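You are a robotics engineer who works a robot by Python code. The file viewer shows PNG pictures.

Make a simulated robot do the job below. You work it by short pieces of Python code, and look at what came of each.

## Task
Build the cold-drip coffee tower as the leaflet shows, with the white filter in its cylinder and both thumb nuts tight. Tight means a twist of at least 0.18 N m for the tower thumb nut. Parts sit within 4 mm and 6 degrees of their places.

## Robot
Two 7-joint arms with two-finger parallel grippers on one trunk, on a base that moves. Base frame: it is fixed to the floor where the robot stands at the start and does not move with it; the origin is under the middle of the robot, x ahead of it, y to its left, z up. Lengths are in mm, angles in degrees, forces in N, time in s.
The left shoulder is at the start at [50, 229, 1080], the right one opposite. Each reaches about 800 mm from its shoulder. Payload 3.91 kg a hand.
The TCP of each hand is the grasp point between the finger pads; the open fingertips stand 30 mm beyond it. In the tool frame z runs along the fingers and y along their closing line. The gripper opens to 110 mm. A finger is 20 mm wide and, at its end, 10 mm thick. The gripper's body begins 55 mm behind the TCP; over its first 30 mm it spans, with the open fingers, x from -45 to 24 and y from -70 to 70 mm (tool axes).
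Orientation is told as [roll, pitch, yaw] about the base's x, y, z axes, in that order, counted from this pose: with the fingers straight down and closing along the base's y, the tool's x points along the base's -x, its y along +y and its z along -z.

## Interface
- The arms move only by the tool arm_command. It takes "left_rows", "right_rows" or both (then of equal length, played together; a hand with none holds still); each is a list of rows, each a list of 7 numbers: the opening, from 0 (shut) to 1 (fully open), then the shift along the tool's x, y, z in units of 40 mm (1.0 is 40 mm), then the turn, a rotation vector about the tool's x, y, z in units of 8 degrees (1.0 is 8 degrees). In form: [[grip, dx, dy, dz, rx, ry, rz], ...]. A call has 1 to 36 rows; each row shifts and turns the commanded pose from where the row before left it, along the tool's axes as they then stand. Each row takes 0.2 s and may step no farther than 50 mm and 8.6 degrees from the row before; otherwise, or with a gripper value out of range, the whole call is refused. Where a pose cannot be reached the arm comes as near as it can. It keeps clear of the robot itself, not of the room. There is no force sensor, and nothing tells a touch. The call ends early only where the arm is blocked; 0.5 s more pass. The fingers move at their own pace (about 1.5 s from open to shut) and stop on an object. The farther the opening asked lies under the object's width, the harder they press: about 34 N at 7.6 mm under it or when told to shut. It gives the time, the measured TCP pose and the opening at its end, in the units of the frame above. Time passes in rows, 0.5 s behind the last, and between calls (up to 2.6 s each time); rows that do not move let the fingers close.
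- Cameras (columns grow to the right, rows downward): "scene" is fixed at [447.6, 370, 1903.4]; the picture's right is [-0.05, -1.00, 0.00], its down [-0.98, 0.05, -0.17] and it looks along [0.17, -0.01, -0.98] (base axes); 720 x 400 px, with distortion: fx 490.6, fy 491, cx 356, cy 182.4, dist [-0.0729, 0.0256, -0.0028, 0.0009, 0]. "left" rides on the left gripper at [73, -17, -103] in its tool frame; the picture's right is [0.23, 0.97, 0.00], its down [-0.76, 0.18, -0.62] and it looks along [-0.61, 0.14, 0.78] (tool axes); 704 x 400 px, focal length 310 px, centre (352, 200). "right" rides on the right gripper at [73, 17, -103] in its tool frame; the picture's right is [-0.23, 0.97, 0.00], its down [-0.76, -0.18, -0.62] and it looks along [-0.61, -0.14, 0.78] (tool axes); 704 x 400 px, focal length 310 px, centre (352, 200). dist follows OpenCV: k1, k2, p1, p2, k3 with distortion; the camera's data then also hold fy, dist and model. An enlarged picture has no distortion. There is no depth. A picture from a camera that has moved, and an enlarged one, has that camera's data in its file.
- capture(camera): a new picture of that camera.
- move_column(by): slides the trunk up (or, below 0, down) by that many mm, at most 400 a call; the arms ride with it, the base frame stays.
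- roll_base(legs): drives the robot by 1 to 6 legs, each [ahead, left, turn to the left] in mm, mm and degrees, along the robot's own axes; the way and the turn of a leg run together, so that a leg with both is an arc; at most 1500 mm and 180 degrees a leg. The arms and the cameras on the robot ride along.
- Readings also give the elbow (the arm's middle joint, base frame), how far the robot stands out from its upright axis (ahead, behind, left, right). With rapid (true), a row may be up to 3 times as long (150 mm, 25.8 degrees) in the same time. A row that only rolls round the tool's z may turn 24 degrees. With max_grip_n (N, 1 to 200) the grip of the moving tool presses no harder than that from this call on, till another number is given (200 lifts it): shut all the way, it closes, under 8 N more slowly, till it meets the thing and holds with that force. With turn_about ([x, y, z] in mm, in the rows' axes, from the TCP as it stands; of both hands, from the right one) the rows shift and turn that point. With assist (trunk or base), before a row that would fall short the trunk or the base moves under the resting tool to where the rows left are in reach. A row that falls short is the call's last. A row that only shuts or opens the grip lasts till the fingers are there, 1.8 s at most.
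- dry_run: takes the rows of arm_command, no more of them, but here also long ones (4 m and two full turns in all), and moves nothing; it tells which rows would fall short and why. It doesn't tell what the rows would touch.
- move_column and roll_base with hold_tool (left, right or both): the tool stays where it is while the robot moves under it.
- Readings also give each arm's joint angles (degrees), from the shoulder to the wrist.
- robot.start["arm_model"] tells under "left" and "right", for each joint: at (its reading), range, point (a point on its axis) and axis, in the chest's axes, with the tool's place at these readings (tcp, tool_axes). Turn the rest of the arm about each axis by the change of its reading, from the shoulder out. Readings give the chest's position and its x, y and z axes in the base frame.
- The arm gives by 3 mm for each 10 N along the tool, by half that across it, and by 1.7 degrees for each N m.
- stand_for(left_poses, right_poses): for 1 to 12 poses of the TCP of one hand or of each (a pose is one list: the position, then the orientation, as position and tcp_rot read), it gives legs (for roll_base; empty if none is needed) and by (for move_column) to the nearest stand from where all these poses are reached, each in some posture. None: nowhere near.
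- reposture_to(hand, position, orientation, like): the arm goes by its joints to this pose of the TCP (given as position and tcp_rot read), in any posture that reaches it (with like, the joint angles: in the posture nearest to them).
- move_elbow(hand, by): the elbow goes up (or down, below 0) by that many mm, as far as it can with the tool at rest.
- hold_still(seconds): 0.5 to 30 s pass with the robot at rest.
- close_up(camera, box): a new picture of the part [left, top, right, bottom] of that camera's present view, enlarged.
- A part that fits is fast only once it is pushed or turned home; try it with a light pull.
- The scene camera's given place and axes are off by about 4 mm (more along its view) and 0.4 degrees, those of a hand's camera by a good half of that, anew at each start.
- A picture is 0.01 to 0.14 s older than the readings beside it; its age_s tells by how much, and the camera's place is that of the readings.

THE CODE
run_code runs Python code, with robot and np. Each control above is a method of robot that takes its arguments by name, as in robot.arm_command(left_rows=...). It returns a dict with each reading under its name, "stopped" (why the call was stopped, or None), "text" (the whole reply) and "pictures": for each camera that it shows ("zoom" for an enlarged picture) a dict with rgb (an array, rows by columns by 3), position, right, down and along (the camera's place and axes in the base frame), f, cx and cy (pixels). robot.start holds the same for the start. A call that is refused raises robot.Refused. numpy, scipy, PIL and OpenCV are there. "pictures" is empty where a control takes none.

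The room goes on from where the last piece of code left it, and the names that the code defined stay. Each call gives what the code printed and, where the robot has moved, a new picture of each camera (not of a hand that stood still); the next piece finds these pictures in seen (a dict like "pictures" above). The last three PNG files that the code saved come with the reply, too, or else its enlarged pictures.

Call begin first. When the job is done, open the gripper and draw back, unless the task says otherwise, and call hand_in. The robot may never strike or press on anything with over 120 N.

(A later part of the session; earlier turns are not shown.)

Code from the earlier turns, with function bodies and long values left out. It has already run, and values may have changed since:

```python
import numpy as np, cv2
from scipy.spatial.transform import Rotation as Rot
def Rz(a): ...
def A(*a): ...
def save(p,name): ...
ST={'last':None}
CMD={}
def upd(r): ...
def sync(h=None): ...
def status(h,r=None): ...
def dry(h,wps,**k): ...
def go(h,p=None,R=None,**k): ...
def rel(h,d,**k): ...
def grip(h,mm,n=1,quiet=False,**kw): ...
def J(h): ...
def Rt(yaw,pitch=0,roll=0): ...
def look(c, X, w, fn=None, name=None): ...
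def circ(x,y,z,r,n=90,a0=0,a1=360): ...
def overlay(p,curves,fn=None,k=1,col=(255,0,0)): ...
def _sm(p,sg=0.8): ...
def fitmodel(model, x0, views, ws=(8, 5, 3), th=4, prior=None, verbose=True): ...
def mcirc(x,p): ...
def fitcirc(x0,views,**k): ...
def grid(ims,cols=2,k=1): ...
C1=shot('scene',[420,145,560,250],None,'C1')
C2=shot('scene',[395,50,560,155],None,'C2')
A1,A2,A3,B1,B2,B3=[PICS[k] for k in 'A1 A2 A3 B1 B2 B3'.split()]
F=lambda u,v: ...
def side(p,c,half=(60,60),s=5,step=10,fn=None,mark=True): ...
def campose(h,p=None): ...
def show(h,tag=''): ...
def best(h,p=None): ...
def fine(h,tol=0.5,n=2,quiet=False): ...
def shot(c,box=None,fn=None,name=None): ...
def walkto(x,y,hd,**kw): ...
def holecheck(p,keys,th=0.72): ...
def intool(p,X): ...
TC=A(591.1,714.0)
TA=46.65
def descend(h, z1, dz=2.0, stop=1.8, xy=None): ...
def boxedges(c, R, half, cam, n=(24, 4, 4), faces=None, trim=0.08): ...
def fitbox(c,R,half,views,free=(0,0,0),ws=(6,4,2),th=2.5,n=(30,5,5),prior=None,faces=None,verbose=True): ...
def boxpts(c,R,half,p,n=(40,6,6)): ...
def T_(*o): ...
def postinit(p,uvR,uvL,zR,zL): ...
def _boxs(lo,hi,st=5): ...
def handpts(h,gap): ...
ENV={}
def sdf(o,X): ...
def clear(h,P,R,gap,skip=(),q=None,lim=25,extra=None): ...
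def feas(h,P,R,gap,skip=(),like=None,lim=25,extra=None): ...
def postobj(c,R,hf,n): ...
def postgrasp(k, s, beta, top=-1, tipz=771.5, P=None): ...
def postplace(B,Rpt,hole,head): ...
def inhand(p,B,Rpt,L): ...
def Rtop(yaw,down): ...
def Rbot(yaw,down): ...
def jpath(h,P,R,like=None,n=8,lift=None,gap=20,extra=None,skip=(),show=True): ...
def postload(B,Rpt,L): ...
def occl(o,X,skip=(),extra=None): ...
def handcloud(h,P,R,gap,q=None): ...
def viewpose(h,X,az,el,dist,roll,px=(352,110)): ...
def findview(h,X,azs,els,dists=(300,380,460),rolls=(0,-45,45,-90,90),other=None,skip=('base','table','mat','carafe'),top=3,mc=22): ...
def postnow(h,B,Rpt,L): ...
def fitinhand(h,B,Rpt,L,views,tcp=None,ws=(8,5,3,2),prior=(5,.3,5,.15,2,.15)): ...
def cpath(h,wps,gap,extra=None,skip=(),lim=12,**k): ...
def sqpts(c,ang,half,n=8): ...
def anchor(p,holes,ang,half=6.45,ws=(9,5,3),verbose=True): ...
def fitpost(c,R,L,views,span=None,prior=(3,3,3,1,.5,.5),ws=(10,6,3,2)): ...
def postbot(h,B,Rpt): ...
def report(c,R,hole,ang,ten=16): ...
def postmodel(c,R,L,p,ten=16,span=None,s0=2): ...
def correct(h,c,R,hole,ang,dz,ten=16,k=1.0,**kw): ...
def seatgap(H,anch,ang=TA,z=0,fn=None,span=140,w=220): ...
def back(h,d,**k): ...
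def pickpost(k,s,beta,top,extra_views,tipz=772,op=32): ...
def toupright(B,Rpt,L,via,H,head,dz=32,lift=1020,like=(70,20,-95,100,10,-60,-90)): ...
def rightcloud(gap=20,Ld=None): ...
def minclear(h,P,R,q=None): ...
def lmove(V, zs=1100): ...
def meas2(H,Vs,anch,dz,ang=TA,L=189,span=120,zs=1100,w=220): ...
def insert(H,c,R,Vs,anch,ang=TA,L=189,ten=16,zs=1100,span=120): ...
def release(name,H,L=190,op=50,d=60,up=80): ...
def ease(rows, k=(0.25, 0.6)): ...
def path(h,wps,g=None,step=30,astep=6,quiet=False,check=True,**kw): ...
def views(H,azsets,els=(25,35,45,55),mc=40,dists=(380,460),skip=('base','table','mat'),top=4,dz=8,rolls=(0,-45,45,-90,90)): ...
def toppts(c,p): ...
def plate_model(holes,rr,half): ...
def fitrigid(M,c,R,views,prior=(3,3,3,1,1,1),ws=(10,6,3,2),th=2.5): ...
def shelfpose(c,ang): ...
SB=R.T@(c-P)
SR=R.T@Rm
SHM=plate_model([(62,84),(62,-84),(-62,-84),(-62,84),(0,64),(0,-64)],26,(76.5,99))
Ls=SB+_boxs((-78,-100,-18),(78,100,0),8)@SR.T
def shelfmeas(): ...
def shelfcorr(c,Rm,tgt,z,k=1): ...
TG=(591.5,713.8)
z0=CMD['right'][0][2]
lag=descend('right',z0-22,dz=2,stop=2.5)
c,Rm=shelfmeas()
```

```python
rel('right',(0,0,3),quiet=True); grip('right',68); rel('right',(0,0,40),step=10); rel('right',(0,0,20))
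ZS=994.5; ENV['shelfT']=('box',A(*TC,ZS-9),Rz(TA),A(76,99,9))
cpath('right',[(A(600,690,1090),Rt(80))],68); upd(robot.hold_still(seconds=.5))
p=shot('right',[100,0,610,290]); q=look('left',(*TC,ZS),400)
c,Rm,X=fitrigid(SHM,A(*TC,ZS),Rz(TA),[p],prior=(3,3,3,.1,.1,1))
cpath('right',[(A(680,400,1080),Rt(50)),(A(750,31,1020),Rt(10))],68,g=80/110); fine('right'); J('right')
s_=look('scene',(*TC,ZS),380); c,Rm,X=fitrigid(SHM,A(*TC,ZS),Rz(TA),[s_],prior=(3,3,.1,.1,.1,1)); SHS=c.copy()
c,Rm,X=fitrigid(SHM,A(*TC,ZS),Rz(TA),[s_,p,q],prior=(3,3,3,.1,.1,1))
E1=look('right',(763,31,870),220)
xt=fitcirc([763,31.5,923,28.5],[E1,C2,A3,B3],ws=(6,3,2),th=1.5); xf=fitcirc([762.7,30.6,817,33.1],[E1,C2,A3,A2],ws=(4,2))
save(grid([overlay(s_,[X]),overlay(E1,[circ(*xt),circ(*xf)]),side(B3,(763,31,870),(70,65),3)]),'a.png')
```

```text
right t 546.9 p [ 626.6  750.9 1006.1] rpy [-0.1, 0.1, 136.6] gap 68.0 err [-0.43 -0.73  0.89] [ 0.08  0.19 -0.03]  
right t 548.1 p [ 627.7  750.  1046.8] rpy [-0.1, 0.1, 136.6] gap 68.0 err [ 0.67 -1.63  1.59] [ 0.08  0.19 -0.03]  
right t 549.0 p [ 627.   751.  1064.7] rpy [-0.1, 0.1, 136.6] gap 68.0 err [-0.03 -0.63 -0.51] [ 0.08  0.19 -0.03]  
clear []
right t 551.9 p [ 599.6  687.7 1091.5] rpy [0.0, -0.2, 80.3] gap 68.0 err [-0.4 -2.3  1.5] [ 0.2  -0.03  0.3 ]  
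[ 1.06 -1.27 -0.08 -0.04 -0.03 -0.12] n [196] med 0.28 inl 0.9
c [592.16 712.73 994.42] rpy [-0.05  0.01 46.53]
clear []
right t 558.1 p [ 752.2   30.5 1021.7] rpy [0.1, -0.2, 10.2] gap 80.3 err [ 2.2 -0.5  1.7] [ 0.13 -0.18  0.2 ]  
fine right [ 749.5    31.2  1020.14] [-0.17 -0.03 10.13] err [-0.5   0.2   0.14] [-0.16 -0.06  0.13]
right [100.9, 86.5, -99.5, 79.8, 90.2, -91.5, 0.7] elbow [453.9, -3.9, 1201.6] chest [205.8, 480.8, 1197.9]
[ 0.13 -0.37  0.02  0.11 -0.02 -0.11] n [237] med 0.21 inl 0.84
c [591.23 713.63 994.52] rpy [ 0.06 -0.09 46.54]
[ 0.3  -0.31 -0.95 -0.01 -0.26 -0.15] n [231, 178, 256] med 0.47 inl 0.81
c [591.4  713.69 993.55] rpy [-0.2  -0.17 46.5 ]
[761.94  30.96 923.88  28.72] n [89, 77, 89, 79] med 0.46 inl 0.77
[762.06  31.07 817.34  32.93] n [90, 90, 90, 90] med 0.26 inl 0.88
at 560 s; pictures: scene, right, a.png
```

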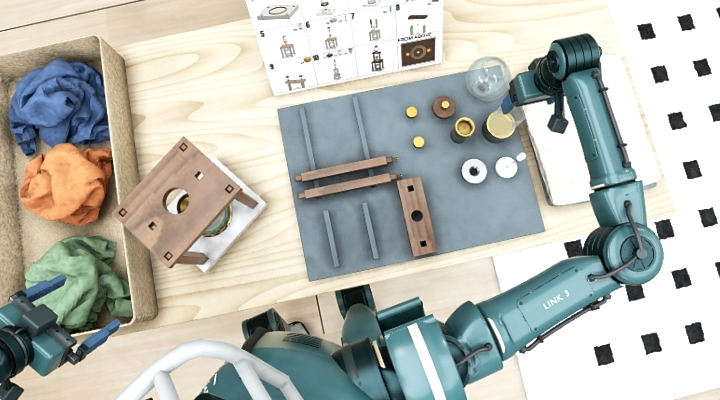

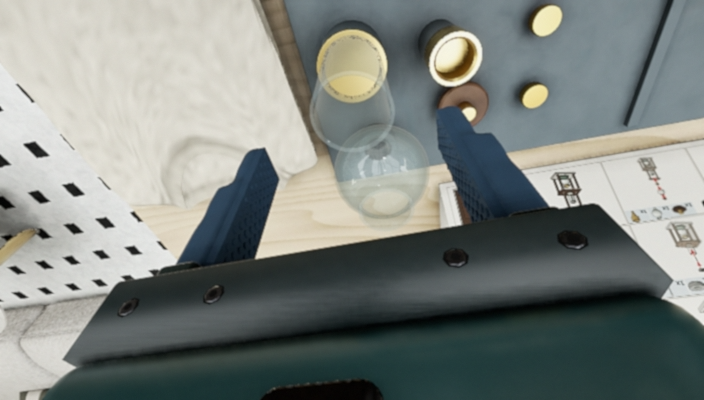

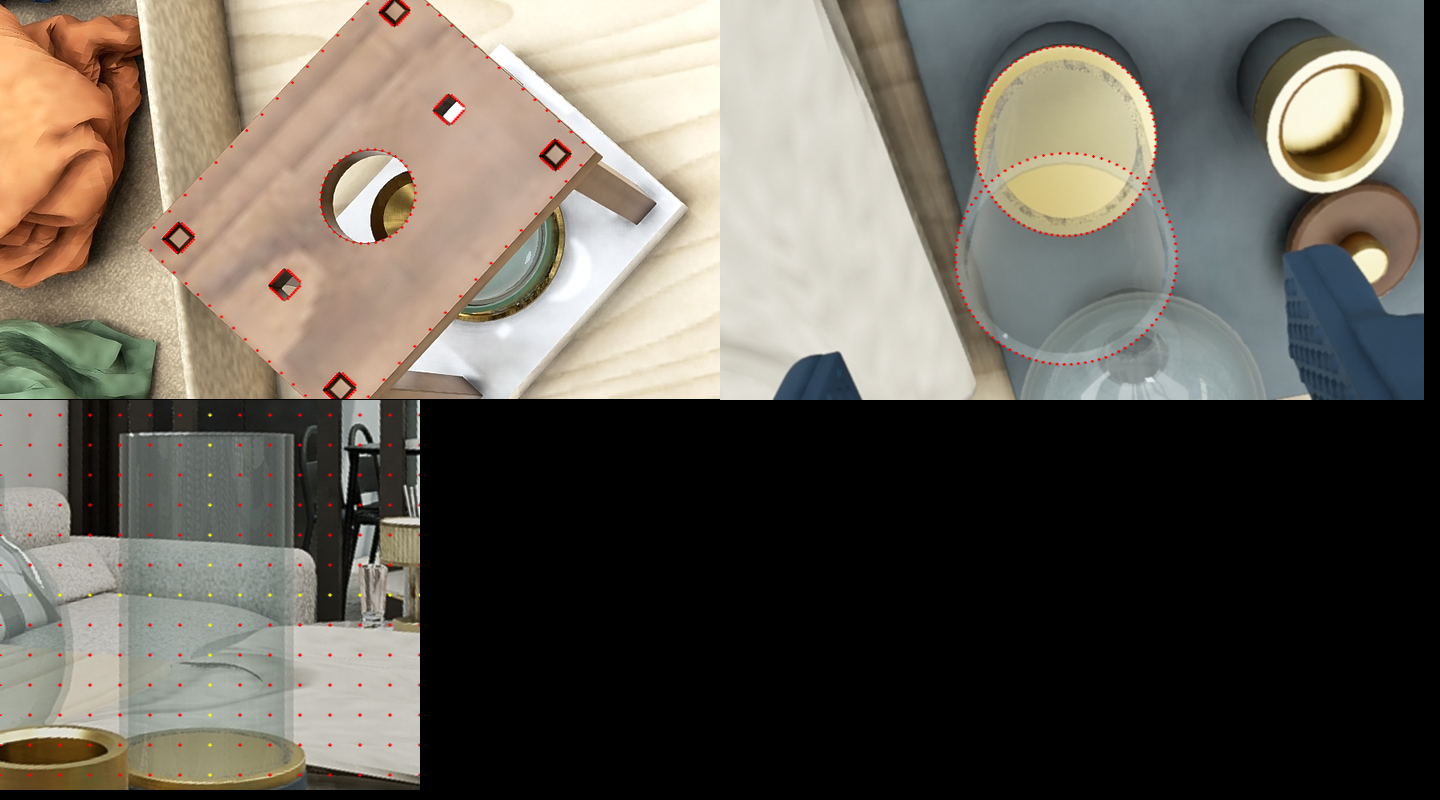

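```python
ZS=994.2; TS=A(591.3,713.6); TAS=46.53
Pg=A(762,31,900); print(clear('right',Pg,Rt(10),80,skip=['cylinder']))
go('right',Pg+A(0,0,60),Rt(10)); fine('right')
go('right',Pg,step=12); fine('right',n=1)
grip('right',0,max_grip_n=20); grip('right',0,n=2)
rel('right',(0,0,25),step=5); rel('right',(0,0,45),step=10)
ENV['cylinder']=('cyl',762,31,768,813,33); ENV.pop('cylinder1')
p=shot('right',[200,0,510,250]); P,R=p['tcp']; x=fitcirc([P[0],P[1],P[2]-82.7,33],[p],ws=(5,3),prior=[50,50,50,.01]); print('in tool',intool(p,x[:3])); overlay(p,[circ(*x)],'a.png');
```

```text
[]
right t 563.5 p [761.   31.8 959.7] rpy [-0.3, 0.1, 10.1] gap 80.3 err [-1.   0.8 -0.3] [-0.31  0.05  0.1 ]  
fine right [760.43  29.54 960.24] [0.22 0.01 9.71] err [-1.57 -1.46  0.24] [ 0.21  0.04 -0.29]
right t 566.7 p [761.6  31.2 899.5] rpy [0.1, -0.1, 9.8] gap 80.3 err [-0.4  0.2 -0.5] [ 0.12 -0.08 -0.2 ]  
fine right [763.21  30.39 901.19] [ 0.05 -0.1   9.83] err [ 1.21 -0.61  1.19] [ 0.06 -0.09 -0.17]
right t 569.2 p [762.5  30.1 900.7] rpy [0.0, -0.1, 9.7] gap 56.7 err [ 0.5 -0.9  0.7] [ 0.02 -0.1  -0.3 ]  
right t 569.7 p [762.5  30.1 900.7] rpy [0.0, -0.1, 9.7] gap 56.7 err [ 0.5 -0.9  0.7] [ 0.02 -0.1  -0.3 ]  
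right t 571.1 p [762.5  28.9 925.2] rpy [0.1, -0.1, 9.7] gap 56.7 err [ 0.5 -2.1  0.2] [ 0.12 -0.08 -0.3 ]  
right t 572.7 p [763.2  30.8 970. ] rpy [0.1, -0.1, 9.7] gap 56.7 err [ 1.2 -0.2  0. ] [ 0.12 -0.08 -0.3 ]  
[763.18  31.87 886.    33.  ] n [89] med 0.17 inl 0.96
in tool [ 0.13 -0.04 83.85]
at 573 s; pictures: scene, right, a.png
```

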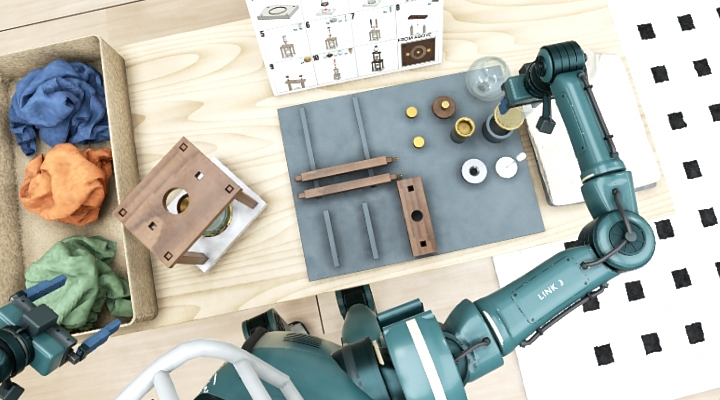

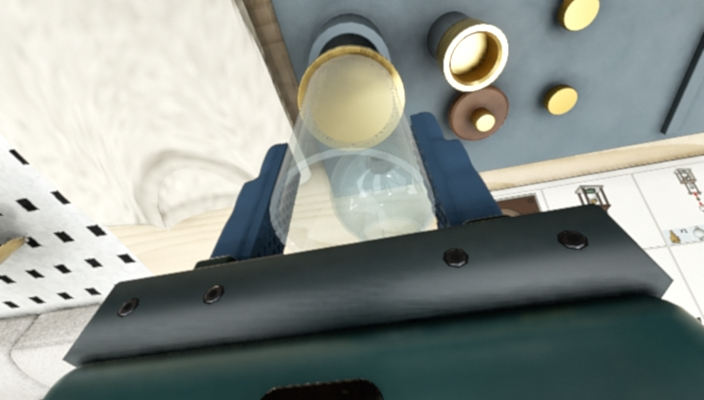

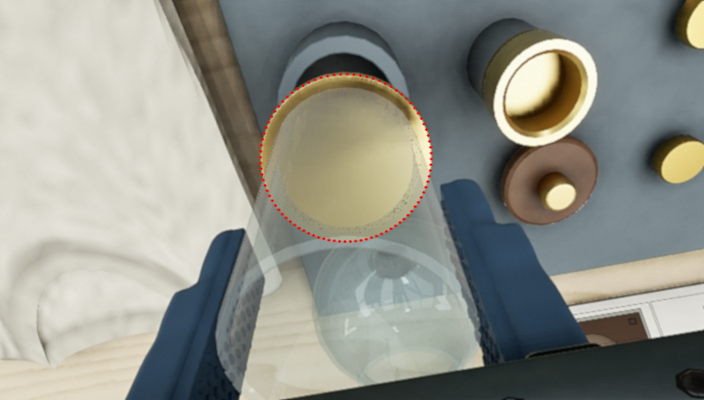

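```python
Lc=np.vstack([circ(0,0,z,r,24) for z,r in [(-24,29),(20,29),(60,29),(86,33),(105,25),(120,15),(135,5)]])
cpath('right',[(A(762,31,1030),None),(A(720,330,1050),Rt(20))],57,Lc,step=22)
r=upd(robot.move_column(by=70)); sync(); print(r['trunk travel left (down, up)'],r['chest position']); status('right'); status('left')
cpath('right',[(A(660,500,1160),Rt(25)),(A(*TS,1155),Rt(25))],57,Lc,step=22); fine('right'); J('right')
OUT=views(A(*TS,ZS+15),[(-10,-25),(-40,-55),(-70,-85)],els=(8,20,30),dists=(340,420),mc=40,rolls=(0,-45,45),skip=('base','table','mat','shelfT'),top=3)
```

```text
clear [(29.5, 'globe', 'load')]
right t 577.0 p [ 720.8  329.6 1049.4] rpy [0.4, 0.0, 19.6] gap 56.7 err [ 0.8 -0.4 -0.6] [ 0.38  0.14 -0.4 ]  
[-487.0, 16.0] [206.5, 480.2, 1266.9]
right t 578.4 p [ 722.5  328.4 1118.7] rpy [0.3, 0.0, 19.6] gap 56.7 err [0. 0. 0.] [0. 0. 0.]  
left t 578.4 p [ 400.7  827.8 1188.9] rpy [0.1, -29.9, -38.1] gap 109.8 err [0. 0. 0.] [0. 0. 0.]  
clear [(25.5, 'shelfT', 'load'), (29.3, 'T1t', 'load')]
right t 583.2 p [ 588.1  713.8 1154.4] rpy [-0.1, 0.2, 25.2] gap 56.7 err [-3.2  0.2 -0.6] [-0.18  0.14  0.2 ]  
fine right [ 590.9   713.67 1154.91] [-0.02 -0.11 25.3 ] err [-0.4   0.07 -0.09] [ 0.02 -0.11  0.3 ]
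right [104.9, -5.1, -95.0, 72.0, 106.0, -88.7, 68.5] elbow [590.2, 412.8, 1346.1] chest [205.0, 481.6, 1268.1]
(-25, 30, 340, -45) [ 440.  813. 1139.] [-47. -23.  20.] [ 79. 101. -82. 136. 124. -46.  12.]
(-25, 20, 340, -45) [ 423.  821. 1106.] [-55. -29.  24.] [  82.  107. -100.  135.  137.  -37.  -16.]
(-25, 8, 340, -45) [ 410.  827. 1063.] [-66. -37.  30.] [ 107.  114. -135.  129.  147.  -38.  -44.]
6
(-40, 30, 340, 0) [ 464.  830. 1151.] [ -5. -38. -40.] [ 82.  91. -75. 131. 113. -61. -23.]
(-40, 30, 340, -45) [ 470.  849. 1139.] [-47. -23.   5.] [ 78.  90. -79. 118. 135. -62.  -7.]
(-40, 20, 340, 0) [ 448.  843. 1119.] [ -5. -48. -40.] [ 82. 100. -88. 131. 122. -47. -44.]
30
(-70, 30, 340, 0) [ 539.  878. 1151.] [ -5. -38. -70.] [ 79.  69. -71.  97. 123. -85. -61.]
(-70, 20, 340, 0) [ 532.  898. 1119.] [ -5. -48. -70.] [ 71.  72. -70.  92. 132. -81. -74.]
(-70, 30, 340, -45) [ 554.  891. 1139.] [-47. -23. -25.] [ 78.  60. -73.  77. 134. -98. -30.]
29
at 585 s; pictures: scene, right, left
```

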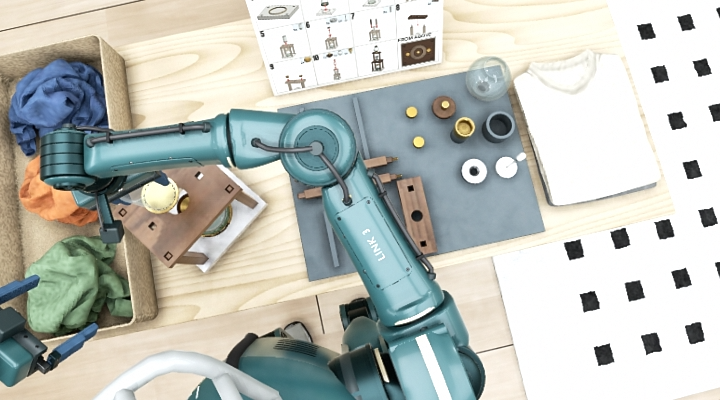

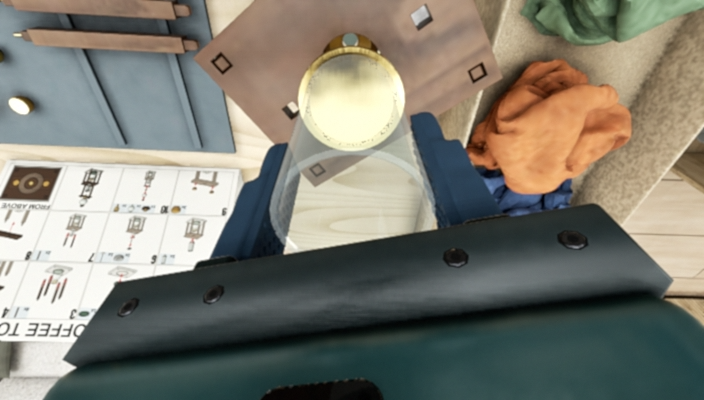

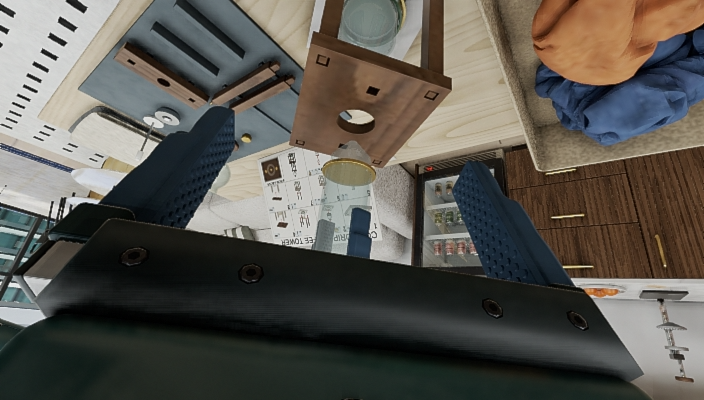

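```python
SHH=[A(*TS,ZS)+Rz(TAS)@A(a,b,0) for a,b in [(62,84),(62,-84),(-62,-84),(-62,84),(0,64),(0,-64)]]
SHW=[A(*TS,ZS)+a@Rz(TAS).T for a in SHM]
def anchorS(p,M=None,prior=(3,3,1),ws=(9,5,3,2)):
    M=M or SHW
    x=fitmodel(lambda x,p:(M[0]+x,M[1]+x),np.zeros(3),[p],ws=ws,th=2.5,prior=prior); q=dict(p); q['position']=p['position']-x
    if 'tcp' in p: q['tcp']=(p['tcp'][0]-x,p['tcp'][1])
    return q
lmove(viewpose('left',A(*TS,ZS+15),-45,22,380,0),1130)
go('right',(*TS,1125),step=10); fine('right')
p=anchorS(shot('right',[160,0,540,215])); P,R=p['tcp']; x=fitcirc([P[0],P[1],P[2]-83.8,33],[p],ws=(5,3),prior=[50,50,50,.01]); print('in tool',intool(p,x[:3]),'off',x[:2]-TS)
q=anchorS(look('left',(*TS,ZS+30),260))
save(grid([overlay(p,[circ(*x),SHW[0]]),side(q,(*TS,ZS+30),(70,50),4)]),'a.png')
```

```text
to right arm 123
clear []
right t 588.0 p [ 590.2  711.8 1125.5] rpy [0.0, -0.1, 25.4] gap 56.7 err [-1.1 -1.8  0.5] [ 0.04 -0.09  0.4 ]  
fine right [ 590.6   713.15 1124.52] [ 0.09 -0.06 24.76] err [-0.7  -0.45 -0.48] [ 0.11 -0.02 -0.24]
[-0.45 -0.07 -0.24] n [194] med 0.27 inl 0.9
[ 591.59  713.59 1039.78   33.  ] n [90] med 0.16 inl 1.0
in tool [-0.55 -0.01 84.98] off [ 0.29 -0.01]
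[-0.76  0.99  0.51] n [212] med 0.27 inl 0.89
at 590 s; pictures: scene, right, left, a.png
```

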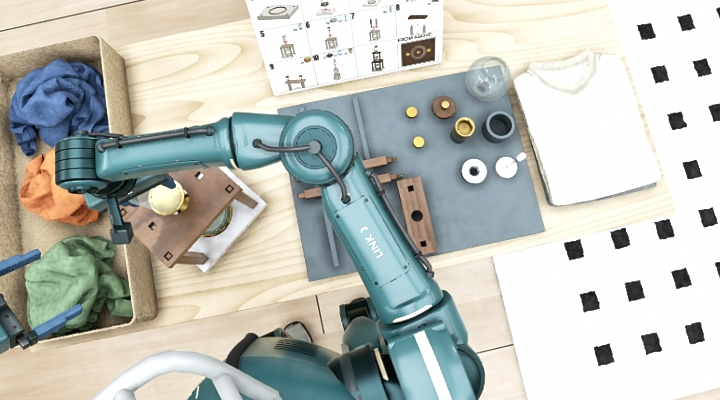

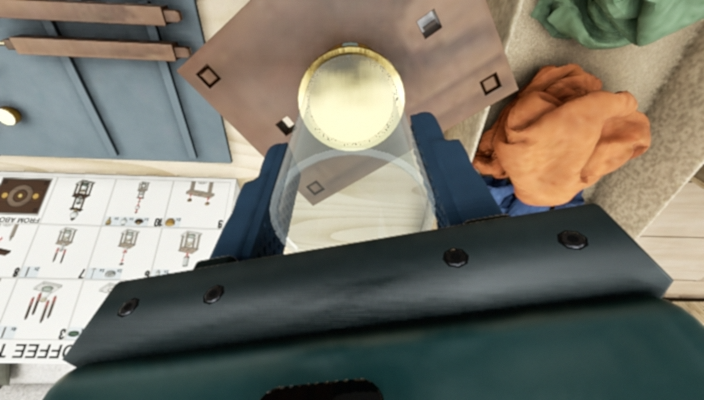

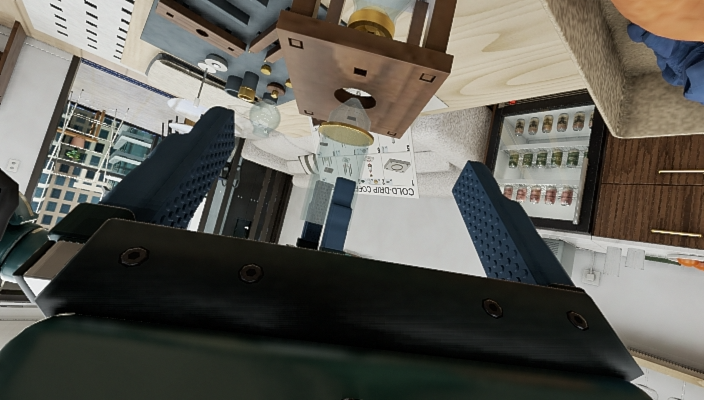

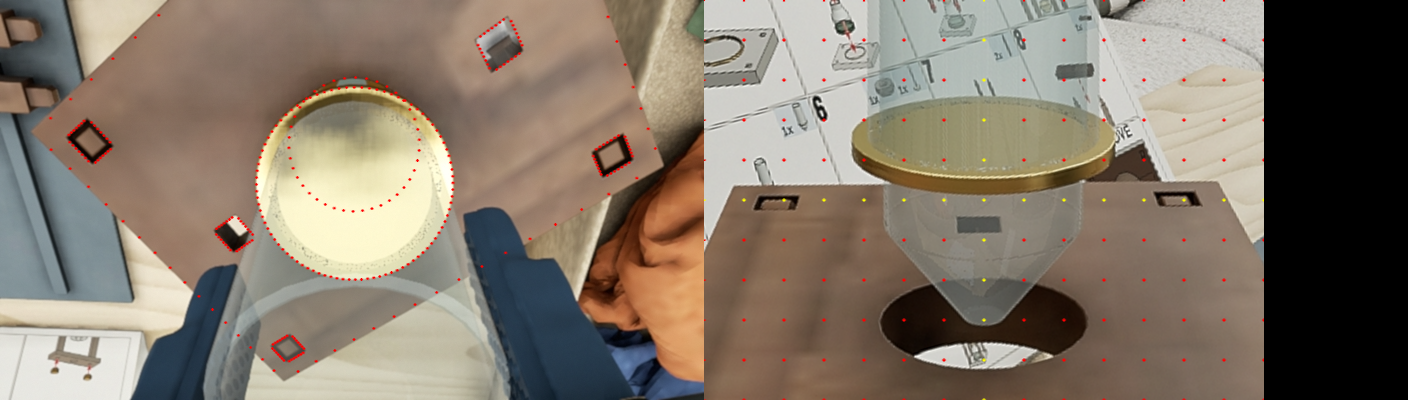

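```python
go('right',(*TS,1104),step=5); fine('right',n=1); go('right',(*TS,1090),step=4)
lag=descend('right',1080,dz=2,stop=1.8)
q=anchorS(look('left',(*TS,ZS+30),260)); im=side(q,(*TS,ZS+30),(70,50),4)
assert CMD['right'][0][2]+lag<1085.5
grip('right',85,max_grip_n=200); rel('right',(0,0,30),step=10); rel('right',(0,0,50))
p=anchorS(shot('right',[160,0,540,215])); q=anchorS(look('left',(*TS,ZS+60),300))
xf=fitcirc([*TS,998.2,33],[p,q],ws=(5,3,2)); xt=fitcirc([*TS,1105,29],[p,q],ws=(5,3,2),th=1.5)
save(grid([im,overlay(p,[circ(*xf),circ(*xt)]),side(q,(*TS,ZS+60),(70,66),3)]),'a.png')
```

```text
right t 591.1 p [ 590.9  714.3 1103.1] rpy [0.0, -0.1, 24.8] gap 56.7 err [-0.4  0.7 -0.9] [ 0.04 -0.09 -0.2 ]  
fine right [ 591.66  713.76 1104.59] [ 0.04 -0.   25.25] err [0.36 0.16 0.59] [0.03 0.01 0.25]
right t 593.3 p [ 592.1  714.6 1089.3] rpy [0.0, 0.0, 25.2] gap 56.7 err [ 0.8  1.  -0.7] [0.  0.  0.2]  
z 1088.0 err [ 1.33  0.23 -0.24] fk [1.95 1.26 0.88] [-0.02  0.02  0.28] 56.7 
z 1086.0 err [1.   0.06 1.09] fk [2.29 1.34 1.01] [-0.02  0.03  0.21] 56.7 
z 1084.0 err [0.39 0.59 0.53] fk [2.26 1.83 1.16] [-0.01 -0.03  0.15] 56.7 
z 1082.0 err [0.12 0.86 0.13] fk [1.56 1.67 0.65] [ 0.01 -0.04  0.18] 56.7 
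z 1080.0 err [-0.23  0.57  2.06] fk [1.33 1.41 2.89] [ 0.01 -0.04  0.19] 56.7 
[-0.51  1.37  0.48] n [198] med 0.28 inl 0.8
right t 596.8 p [ 591.9  712.8 1079.4] rpy [0.0, 0.0, 25.2] gap 84.9 err [ 0.6 -0.8 -0.6] [0.  0.  0.2]  
right t 597.8 p [ 591.8  713.  1111.4] rpy [0.0, -0.1, 25.2] gap 84.9 err [ 0.5 -0.6  1.4] [ 0.04 -0.09  0.2 ]  
right t 599.0 p [ 593.5  714.5 1159.4] rpy [0.0, 0.0, 25.2] gap 84.9 err [ 2.2  0.9 -0.6] [0.  0.  0.2]  
[ 0.09 -0.03 -0.42] n [205] med 0.27 inl 0.88
[-1.21  1.54  0.73] n [167] med 0.26 inl 0.84
[591.74 714.   998.3   32.88] n [90, 90] med 0.22 inl 1.0
[ 591.85  713.95 1104.07   28.95] n [90, 83] med 0.23 inl 0.9
at 599 s; pictures: scene, right, a.png
```

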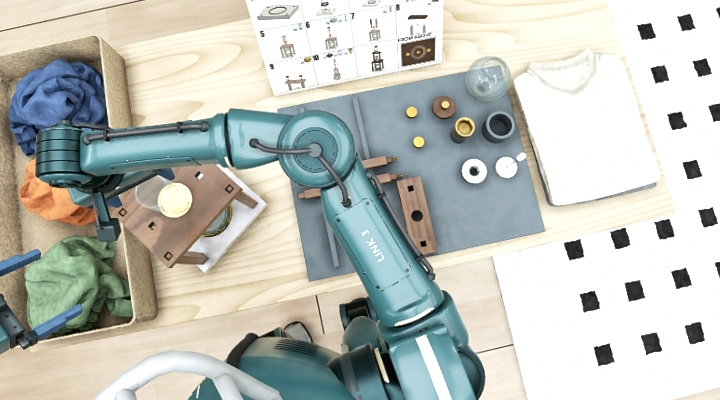

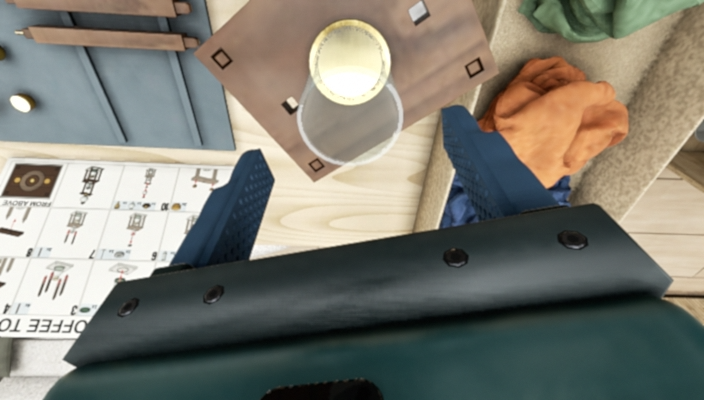

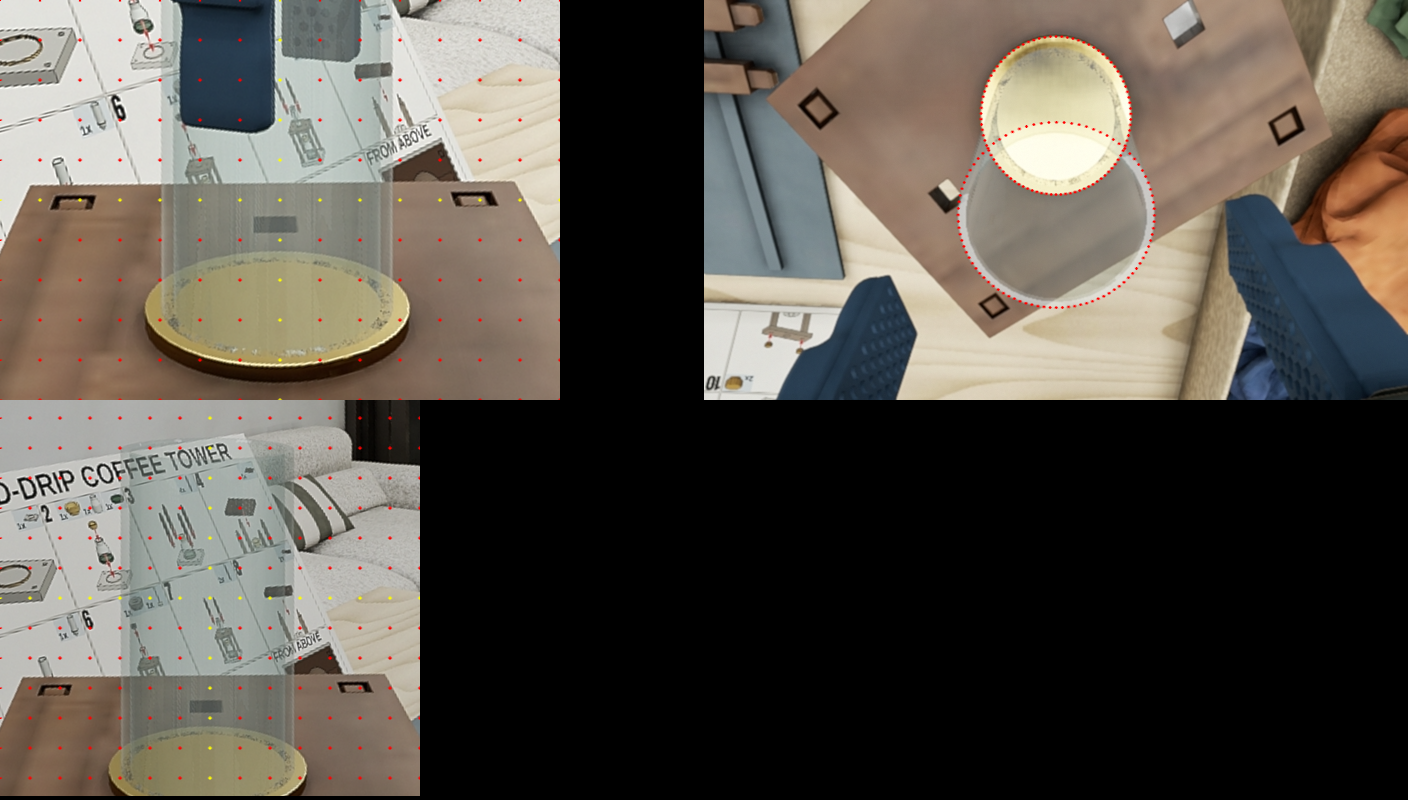

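```python
CY=A(591.8,714.0); ENV['cylT']=('cyl',*CY,ZS,1104.5,29.5)
xi=fitcirc([*xt[:3],26.2],[p],ws=(3,2),th=1.5,prior=[5,5,.01,5])
dry('right',[(A(*TS,1265),Rt(25))])
cpath('right',[(A(600,690,1180),Rt(25)),(A(660,450,1170),Rt(20)),(A(660,20,990),Rt(10))],85,g=50/110); fine('right'); J('right')
E1=look('right',(669,15,830),200)
xd=fitcirc([669.2,15.2,777.7,25],[E1,C1,A1,A2],ws=(5,3,2)); 
save(grid([overlay(E1,[circ(*xd),circ(*xd[:2],898,5),circ(*xd[:2],878,6)]),side(B2,(*xd[:2],835),(40,66),3),side(B2,(*xd[:2],885),(25,20),10),side(B2,(*xd[:2],775),(35,20),10)]),'a.png')
```

```text
[ 592.08  713.98 1104.07   26.44] n [90] med 0.33 inl 0.97
every row is in reach
clear []
right t 605.3 p [662.9  22.5 991.5] rpy [-0.3, 0.0, 10.3] gap 50.0 err [2.9 2.5 1.5] [-0.3  -0.05  0.3 ]  
fine right [660.01  18.95 989.2 ] [ 0.27 -0.17  9.79] err [ 0.01 -1.05 -0.8 ] [ 0.3  -0.13 -0.21]
right [92.9, 101.9, -107.2, 97.3, 87.8, -75.6, 3.5] elbow [370.2, -27.8, 1252.4] chest [205.7, 480.3, 1262.4]
[669.25  15.12 777.67  24.8 ] n [89, 90, 90, 90] med 0.25 inl 0.91
at 607 s; pictures: scene, right, a.png
```

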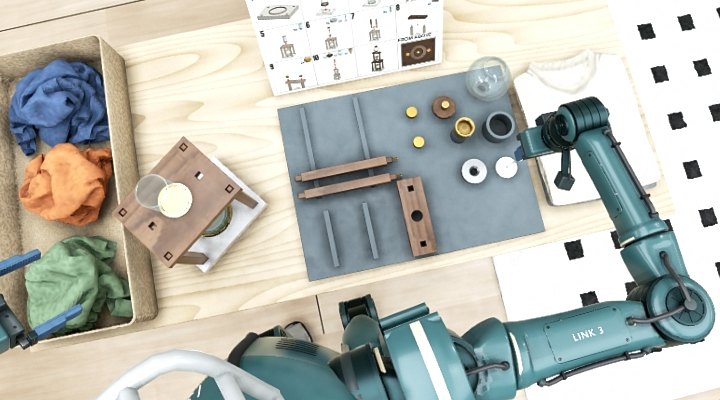

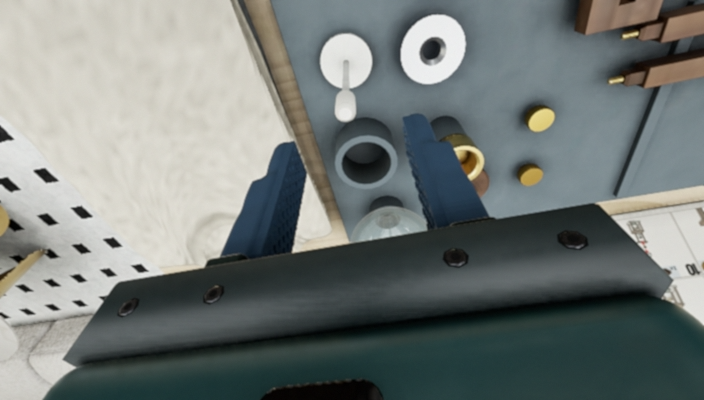

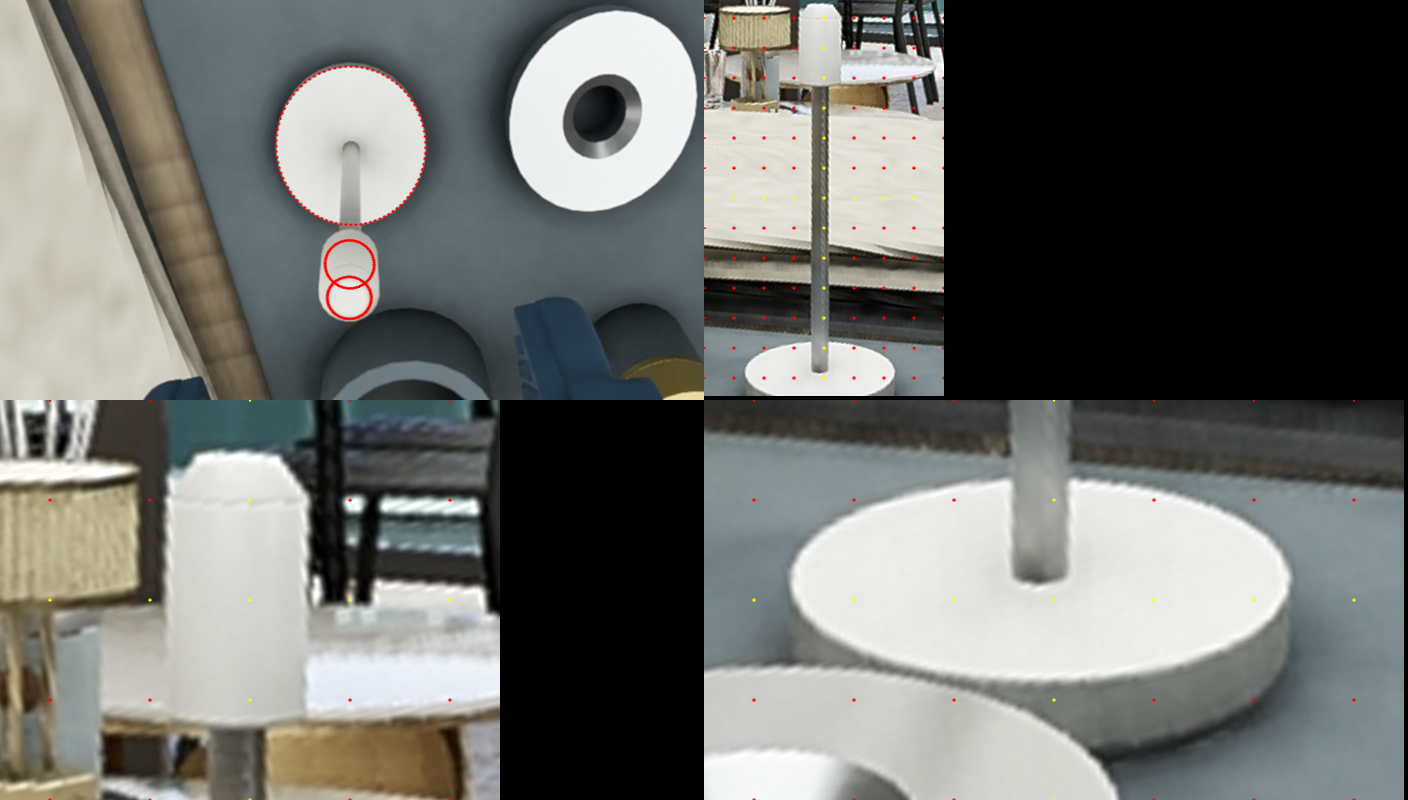

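```python
Pg=A(669.3,15.1,906.5)
go('right',Pg+A(0,0,35),Rt(10),g=36/110); fine('right')
go('right',Pg,step=10); fine('right',n=1)
grip('right',0,max_grip_n=20); grip('right',0,n=2)
rel('right',(0,0,20),step=5); rel('right',(0,0,40),step=12); ENV.pop('filter'); ENV.pop('filter1')
p=shot('right',[250,0,460,180]); P,R=p['tcp']; x=fitcirc([P[0],P[1],P[2]-129,24.8],[p],ws=(6,3),prior=[50,50,.5,.01]); FB=intool(p,x[:3]); print('in tool',FB); overlay(p,[circ(*x)],'a.png');
```

```text
right t 608.1 p [670.6  15.2 942.7] rpy [0.3, 0.4, 9.8] gap 35.9 err [1.3 0.1 1.2] [ 0.23  0.45 -0.2 ]  
fine right [669.53  15.45 940.79] [-0.18  0.02  9.75] err [ 0.23  0.35 -0.71] [-0.18 -0.01 -0.25]
right t 610.9 p [669.1  13.5 905.2] rpy [-0.1, -0.1, 10.2] gap 35.9 err [-0.2 -1.6 -1.3] [-0.08 -0.12  0.2 ]  
fine right [669.43  15.63 906.58] [-0.16 -0.14 10.21] err [0.13 0.53 0.08] [-0.14 -0.16  0.21]
right t 613.3 p [667.8  15.3 906.5] rpy [0.2, -0.3, 9.8] gap 13.1 err [-1.5  0.2  0. ] [ 0.25 -0.26 -0.2 ]  
right t 613.8 p [667.8  15.3 906.5] rpy [0.2, -0.3, 9.8] gap 13.1 err [-1.5  0.2  0. ] [ 0.25 -0.26 -0.2 ]  
right t 614.9 p [668.4  15.  925.4] rpy [0.0, -0.2, 9.7] gap 13.1 err [-0.9 -0.1 -1.1] [ 0.03 -0.2  -0.3 ]  
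right t 616.3 p [667.8  14.6 966.2] rpy [0.2, -0.3, 9.8] gap 0.1 err [-1.5 -0.5 -0.3] [ 0.25 -0.26 -0.2 ]  
Traceback (most recent call last):
  File "code99", line 6, in <module>
    rel('right',(0,0,20),step=5); rel('right',(0,0,40),step=12); ENV.pop('filter'); ENV.pop('filter1')
                                  ~~~^^^^^^^^^^^^^^^^^^^^^^^^^^
RuntimeError: grip changed: 13.1 -> 0.1
at 616 s; pictures: scene, right
```

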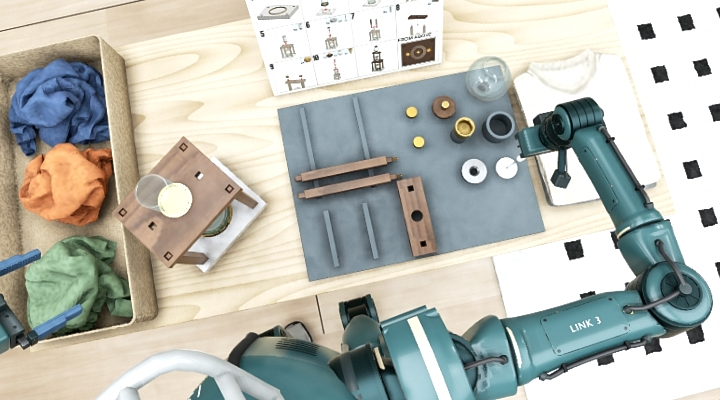

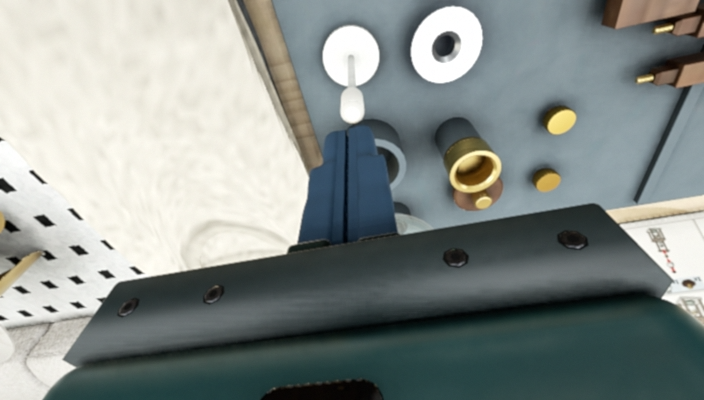

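```python
grip('right',36,max_grip_n=200); upd(robot.hold_still(seconds=.5))
E2=look('right',(669,15,830),200); s_=look('scene',(669,15,800),200)
x2=fitcirc(xd,[E2],ws=(8,5,3),prior=[20,20,.01,.01]); x3=fitcirc(xd,[s_],ws=(8,5,3),prior=[20,20,.01,.01]); x4=fitcirc(xd,[C1],ws=(5,3),prior=[20,20,.01,.01])
save(grid([overlay(k,[circ(*xd),circ(*xd[:2],900,4.5)]) for k in (E2,s_)]),'a.png')
```

```text
right t 617.3 p [668.3  15.5 964.9] rpy [0.2, -0.3, 9.8] gap 36.2 err [-1.   0.4 -1.6] [ 0.25 -0.26 -0.2 ]  
[667.84  15.4  777.67  24.8 ] n [89] med 0.22 inl 0.97
[668.27  16.13 777.67  24.76] n [88] med 0.21 inl 1.0
[669.78  16.15 777.67  24.8 ] n [90] med 0.12 inl 1.0
at 618 s; pictures: scene, right, a.png
```

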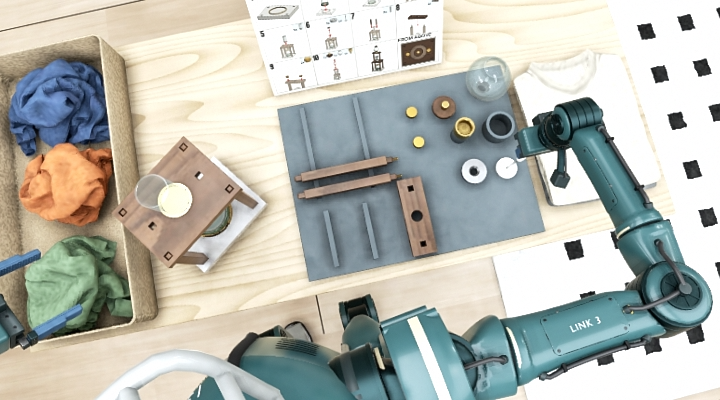

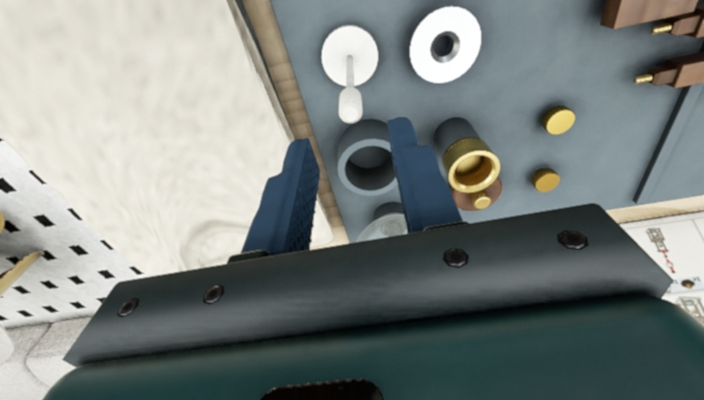

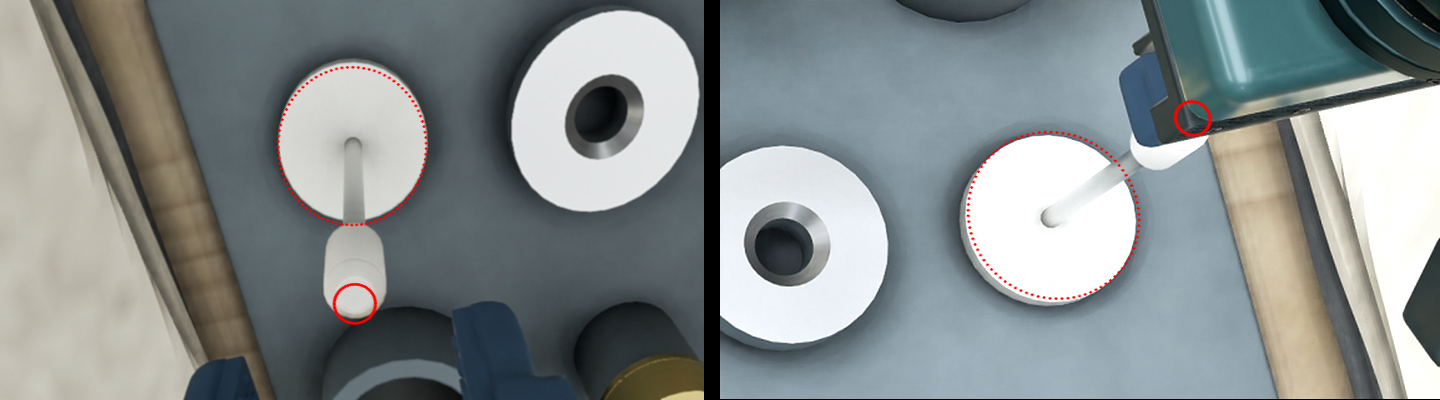

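```python
Pg=A(667.8,15.3,905.5)
go('right',Pg+A(0,0,30),Rt(10)); fine('right')
go('right',Pg,step=10); fine('right',n=1)
grip('right',0); grip('right',0,n=2)
def discin(fn=None):
    p=shot('right',[250,0,460,180]); P,R=p['tcp']; x=fitcirc([P[0],P[1],P[2]-128,24.8],[p],ws=(10,6,3),prior=[50,50,50,.01],verbose=False); b=intool(p,x[:3]); print('   disc',x[:3],'in tool',b)
    if fn: overlay(p,[circ(*x)],fn)
    return b
discin()
for dz in (4,6,10):
    rel('right',(0,0,dz),step=5); discin()
for i in range(3): upd(robot.hold_still(seconds=1.5)); print(ST['last']['right_finger_gap']); FB=discin('a.png')
```

```text
right t 618.9 p [666.5  15.9 934.1] rpy [0.2, -0.2, 9.8] gap 36.2 err [-1.3  0.6 -1.4] [ 0.23 -0.16 -0.2 ]  
fine right [668.34  16.45 935.95] [ 0.13 -0.35 10.24] err [0.54 1.15 0.45] [ 0.19 -0.32  0.24]
right t 621.9 p [668.5  15.5 905.2] rpy [0.2, -0.2, 10.2] gap 36.2 err [ 0.7  0.2 -0.3] [ 0.23 -0.16  0.2 ]  
fine right [668.23  14.95 906.08] [-0.16  0.22  9.83] err [ 0.43 -0.35  0.58] [-0.2   0.19 -0.17]
right t 623.7 p [667.5  14.5 905.9] rpy [0.0, 0.1, 10.0] gap 12.5 err [-0.3 -0.8  0.4] [-0.02  0.1   0.  ]  
right t 624.2 p [667.5  14.5 905.9] rpy [0.0, 0.2, 10.0] gap 12.5 err [-0.3 -0.8  0.4] [-0.03  0.2   0.  ]  
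   disc [667.46  15.62 777.24] in tool [ -0.14   0.49 127.91]
right t 624.7 p [668.9  14.8 909.9] rpy [0.0, 0.1, 10.0] gap 12.5 err [ 1.1 -0.5  0.4] [-0.02  0.1   0.  ]  
   disc [668.29  15.42 782.  ] in tool [ -0.14   0.48 127.88]
right t 625.4 p [667.9  14.5 916.3] rpy [0.0, 0.1, 10.0] gap 12.5 err [ 0.1 -0.8  0.8] [-0.02  0.1   0.  ]  
   disc [667.86  15.57 789.37] in tool [ -0.15   0.46 127.92]
right t 626.2 p [667.8  13.3 926. ] rpy [0.0, 0.1, 10.0] gap 12.5 err [ 0.  -2.   0.5] [-0.02  0.1   0.  ]  
   disc [668.09  14.46 797.78] in tool [ -0.15   0.42 128.01]
12.5
   disc [668.    14.63 797.68] in tool [ -0.14   0.38 127.94]
12.5
   disc [667.96  14.58 797.86] in tool [ -0.08   0.35 127.8 ]
12.5
   disc [667.91  14.55 798.02] in tool [ -0.02   0.32 127.65]
at 631 s; pictures: scene, right, a.png
```

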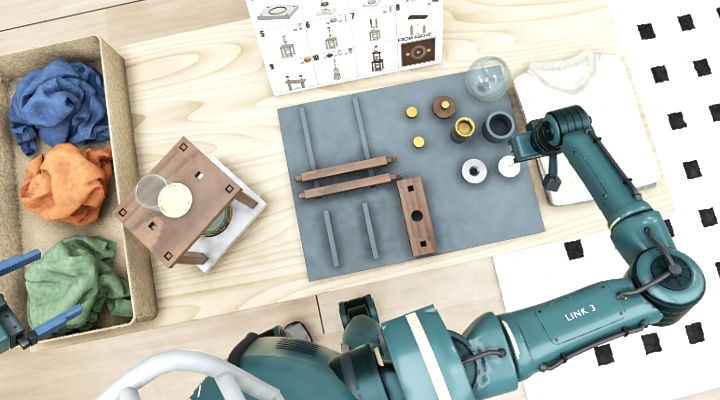

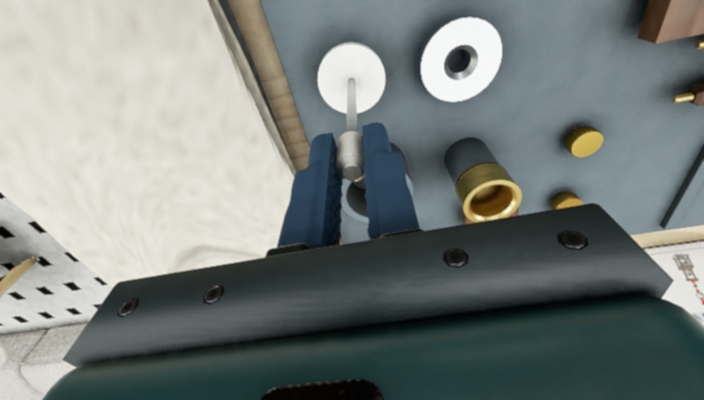

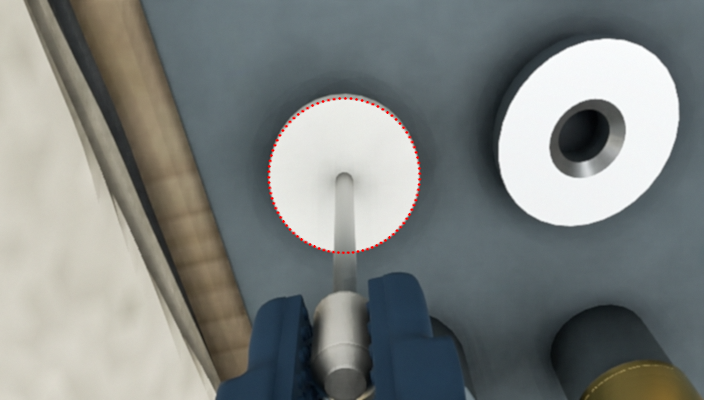

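```python
ENV.pop('filter',0); ENV.pop('filter1',0)
Lf=np.vstack([circ(0,0,128,25,24),circ(0,0,137,25,24),circ(0,0,70,4,4)])
rel('right',(0,0,35),step=10); rel('right',(0,0,35),step=12)
cpath('right',[(A(650,150,1000),None),(A(700,400,1030),Rt(20))],13,Lf,step=20)
cpath('right',[(A(690,480,1262),Rt(25))],13,Lf,step=22); J('right')
cpath('right',[(A(*CY,1260),Rt(25))],13,Lf,step=20); fine('right'); J('right')
FB=discin('a.png')
lmove(viewpose('left',A(*CY,1110),-45,18,380,0),1200)
q=look('left',(*CY,1110),200); side(q,(*CY,1110),(60,40),5,fn='b.png');
```

```text
right t 631.9 p [668.2  14.7 962.9] rpy [0.0, 0.1, 10.0] gap 12.5 err [ 0.4 -0.6  2.4] [-0.02  0.1   0.  ]  
right t 632.9 p [668.4  13.7 997.4] rpy [0.0, 0.1, 10.0] gap 12.5 err [ 0.6 -1.6  1.9] [-0.02  0.1   0.  ]  
clear []
right t 637.6 p [ 702.4  401.2 1031. ] rpy [-0.1, 0.4, 19.8] gap 12.5 err [2.4 1.2 1. ] [-0.23  0.34 -0.2 ]  
clear []
right t 640.9 p [ 691.2  480.  1261.3] rpy [0.1, 0.3, 24.8] gap 12.5 err [ 1.2  0.  -0.7] [-0.04  0.31 -0.2 ]  
right [113.3, 33.6, -89.0, 89.6, 110.0, -103.9, 51.4] elbow [604.6, 205.1, 1372.6] chest [204.4, 479.8, 1267.6]
clear [(18.5, 'cylT', 'load')]
right t 644.4 p [ 593.4  714.3 1259.4] rpy [0.1, 0.3, 24.8] gap 12.5 err [ 1.6  0.3 -0.6] [-0.04  0.31 -0.2 ]  
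fine right [ 593.03  713.73 1260.01] [-0.2  -0.06 25.25] err [ 1.23 -0.27  0.01] [-0.15 -0.14  0.25]
right [113.7, -7.8, -87.5, 61.3, 111.1, -100.4, 63.8] elbow [570.8, 417.3, 1391.5] chest [204.4, 479.8, 1267.7]
   disc [ 593.55  713.58 1131.63] in tool [ -0.27   0.08 128.38]
to right arm 181
clear []
at 648 s; pictures: scene, right, left, a.png, b.png
```

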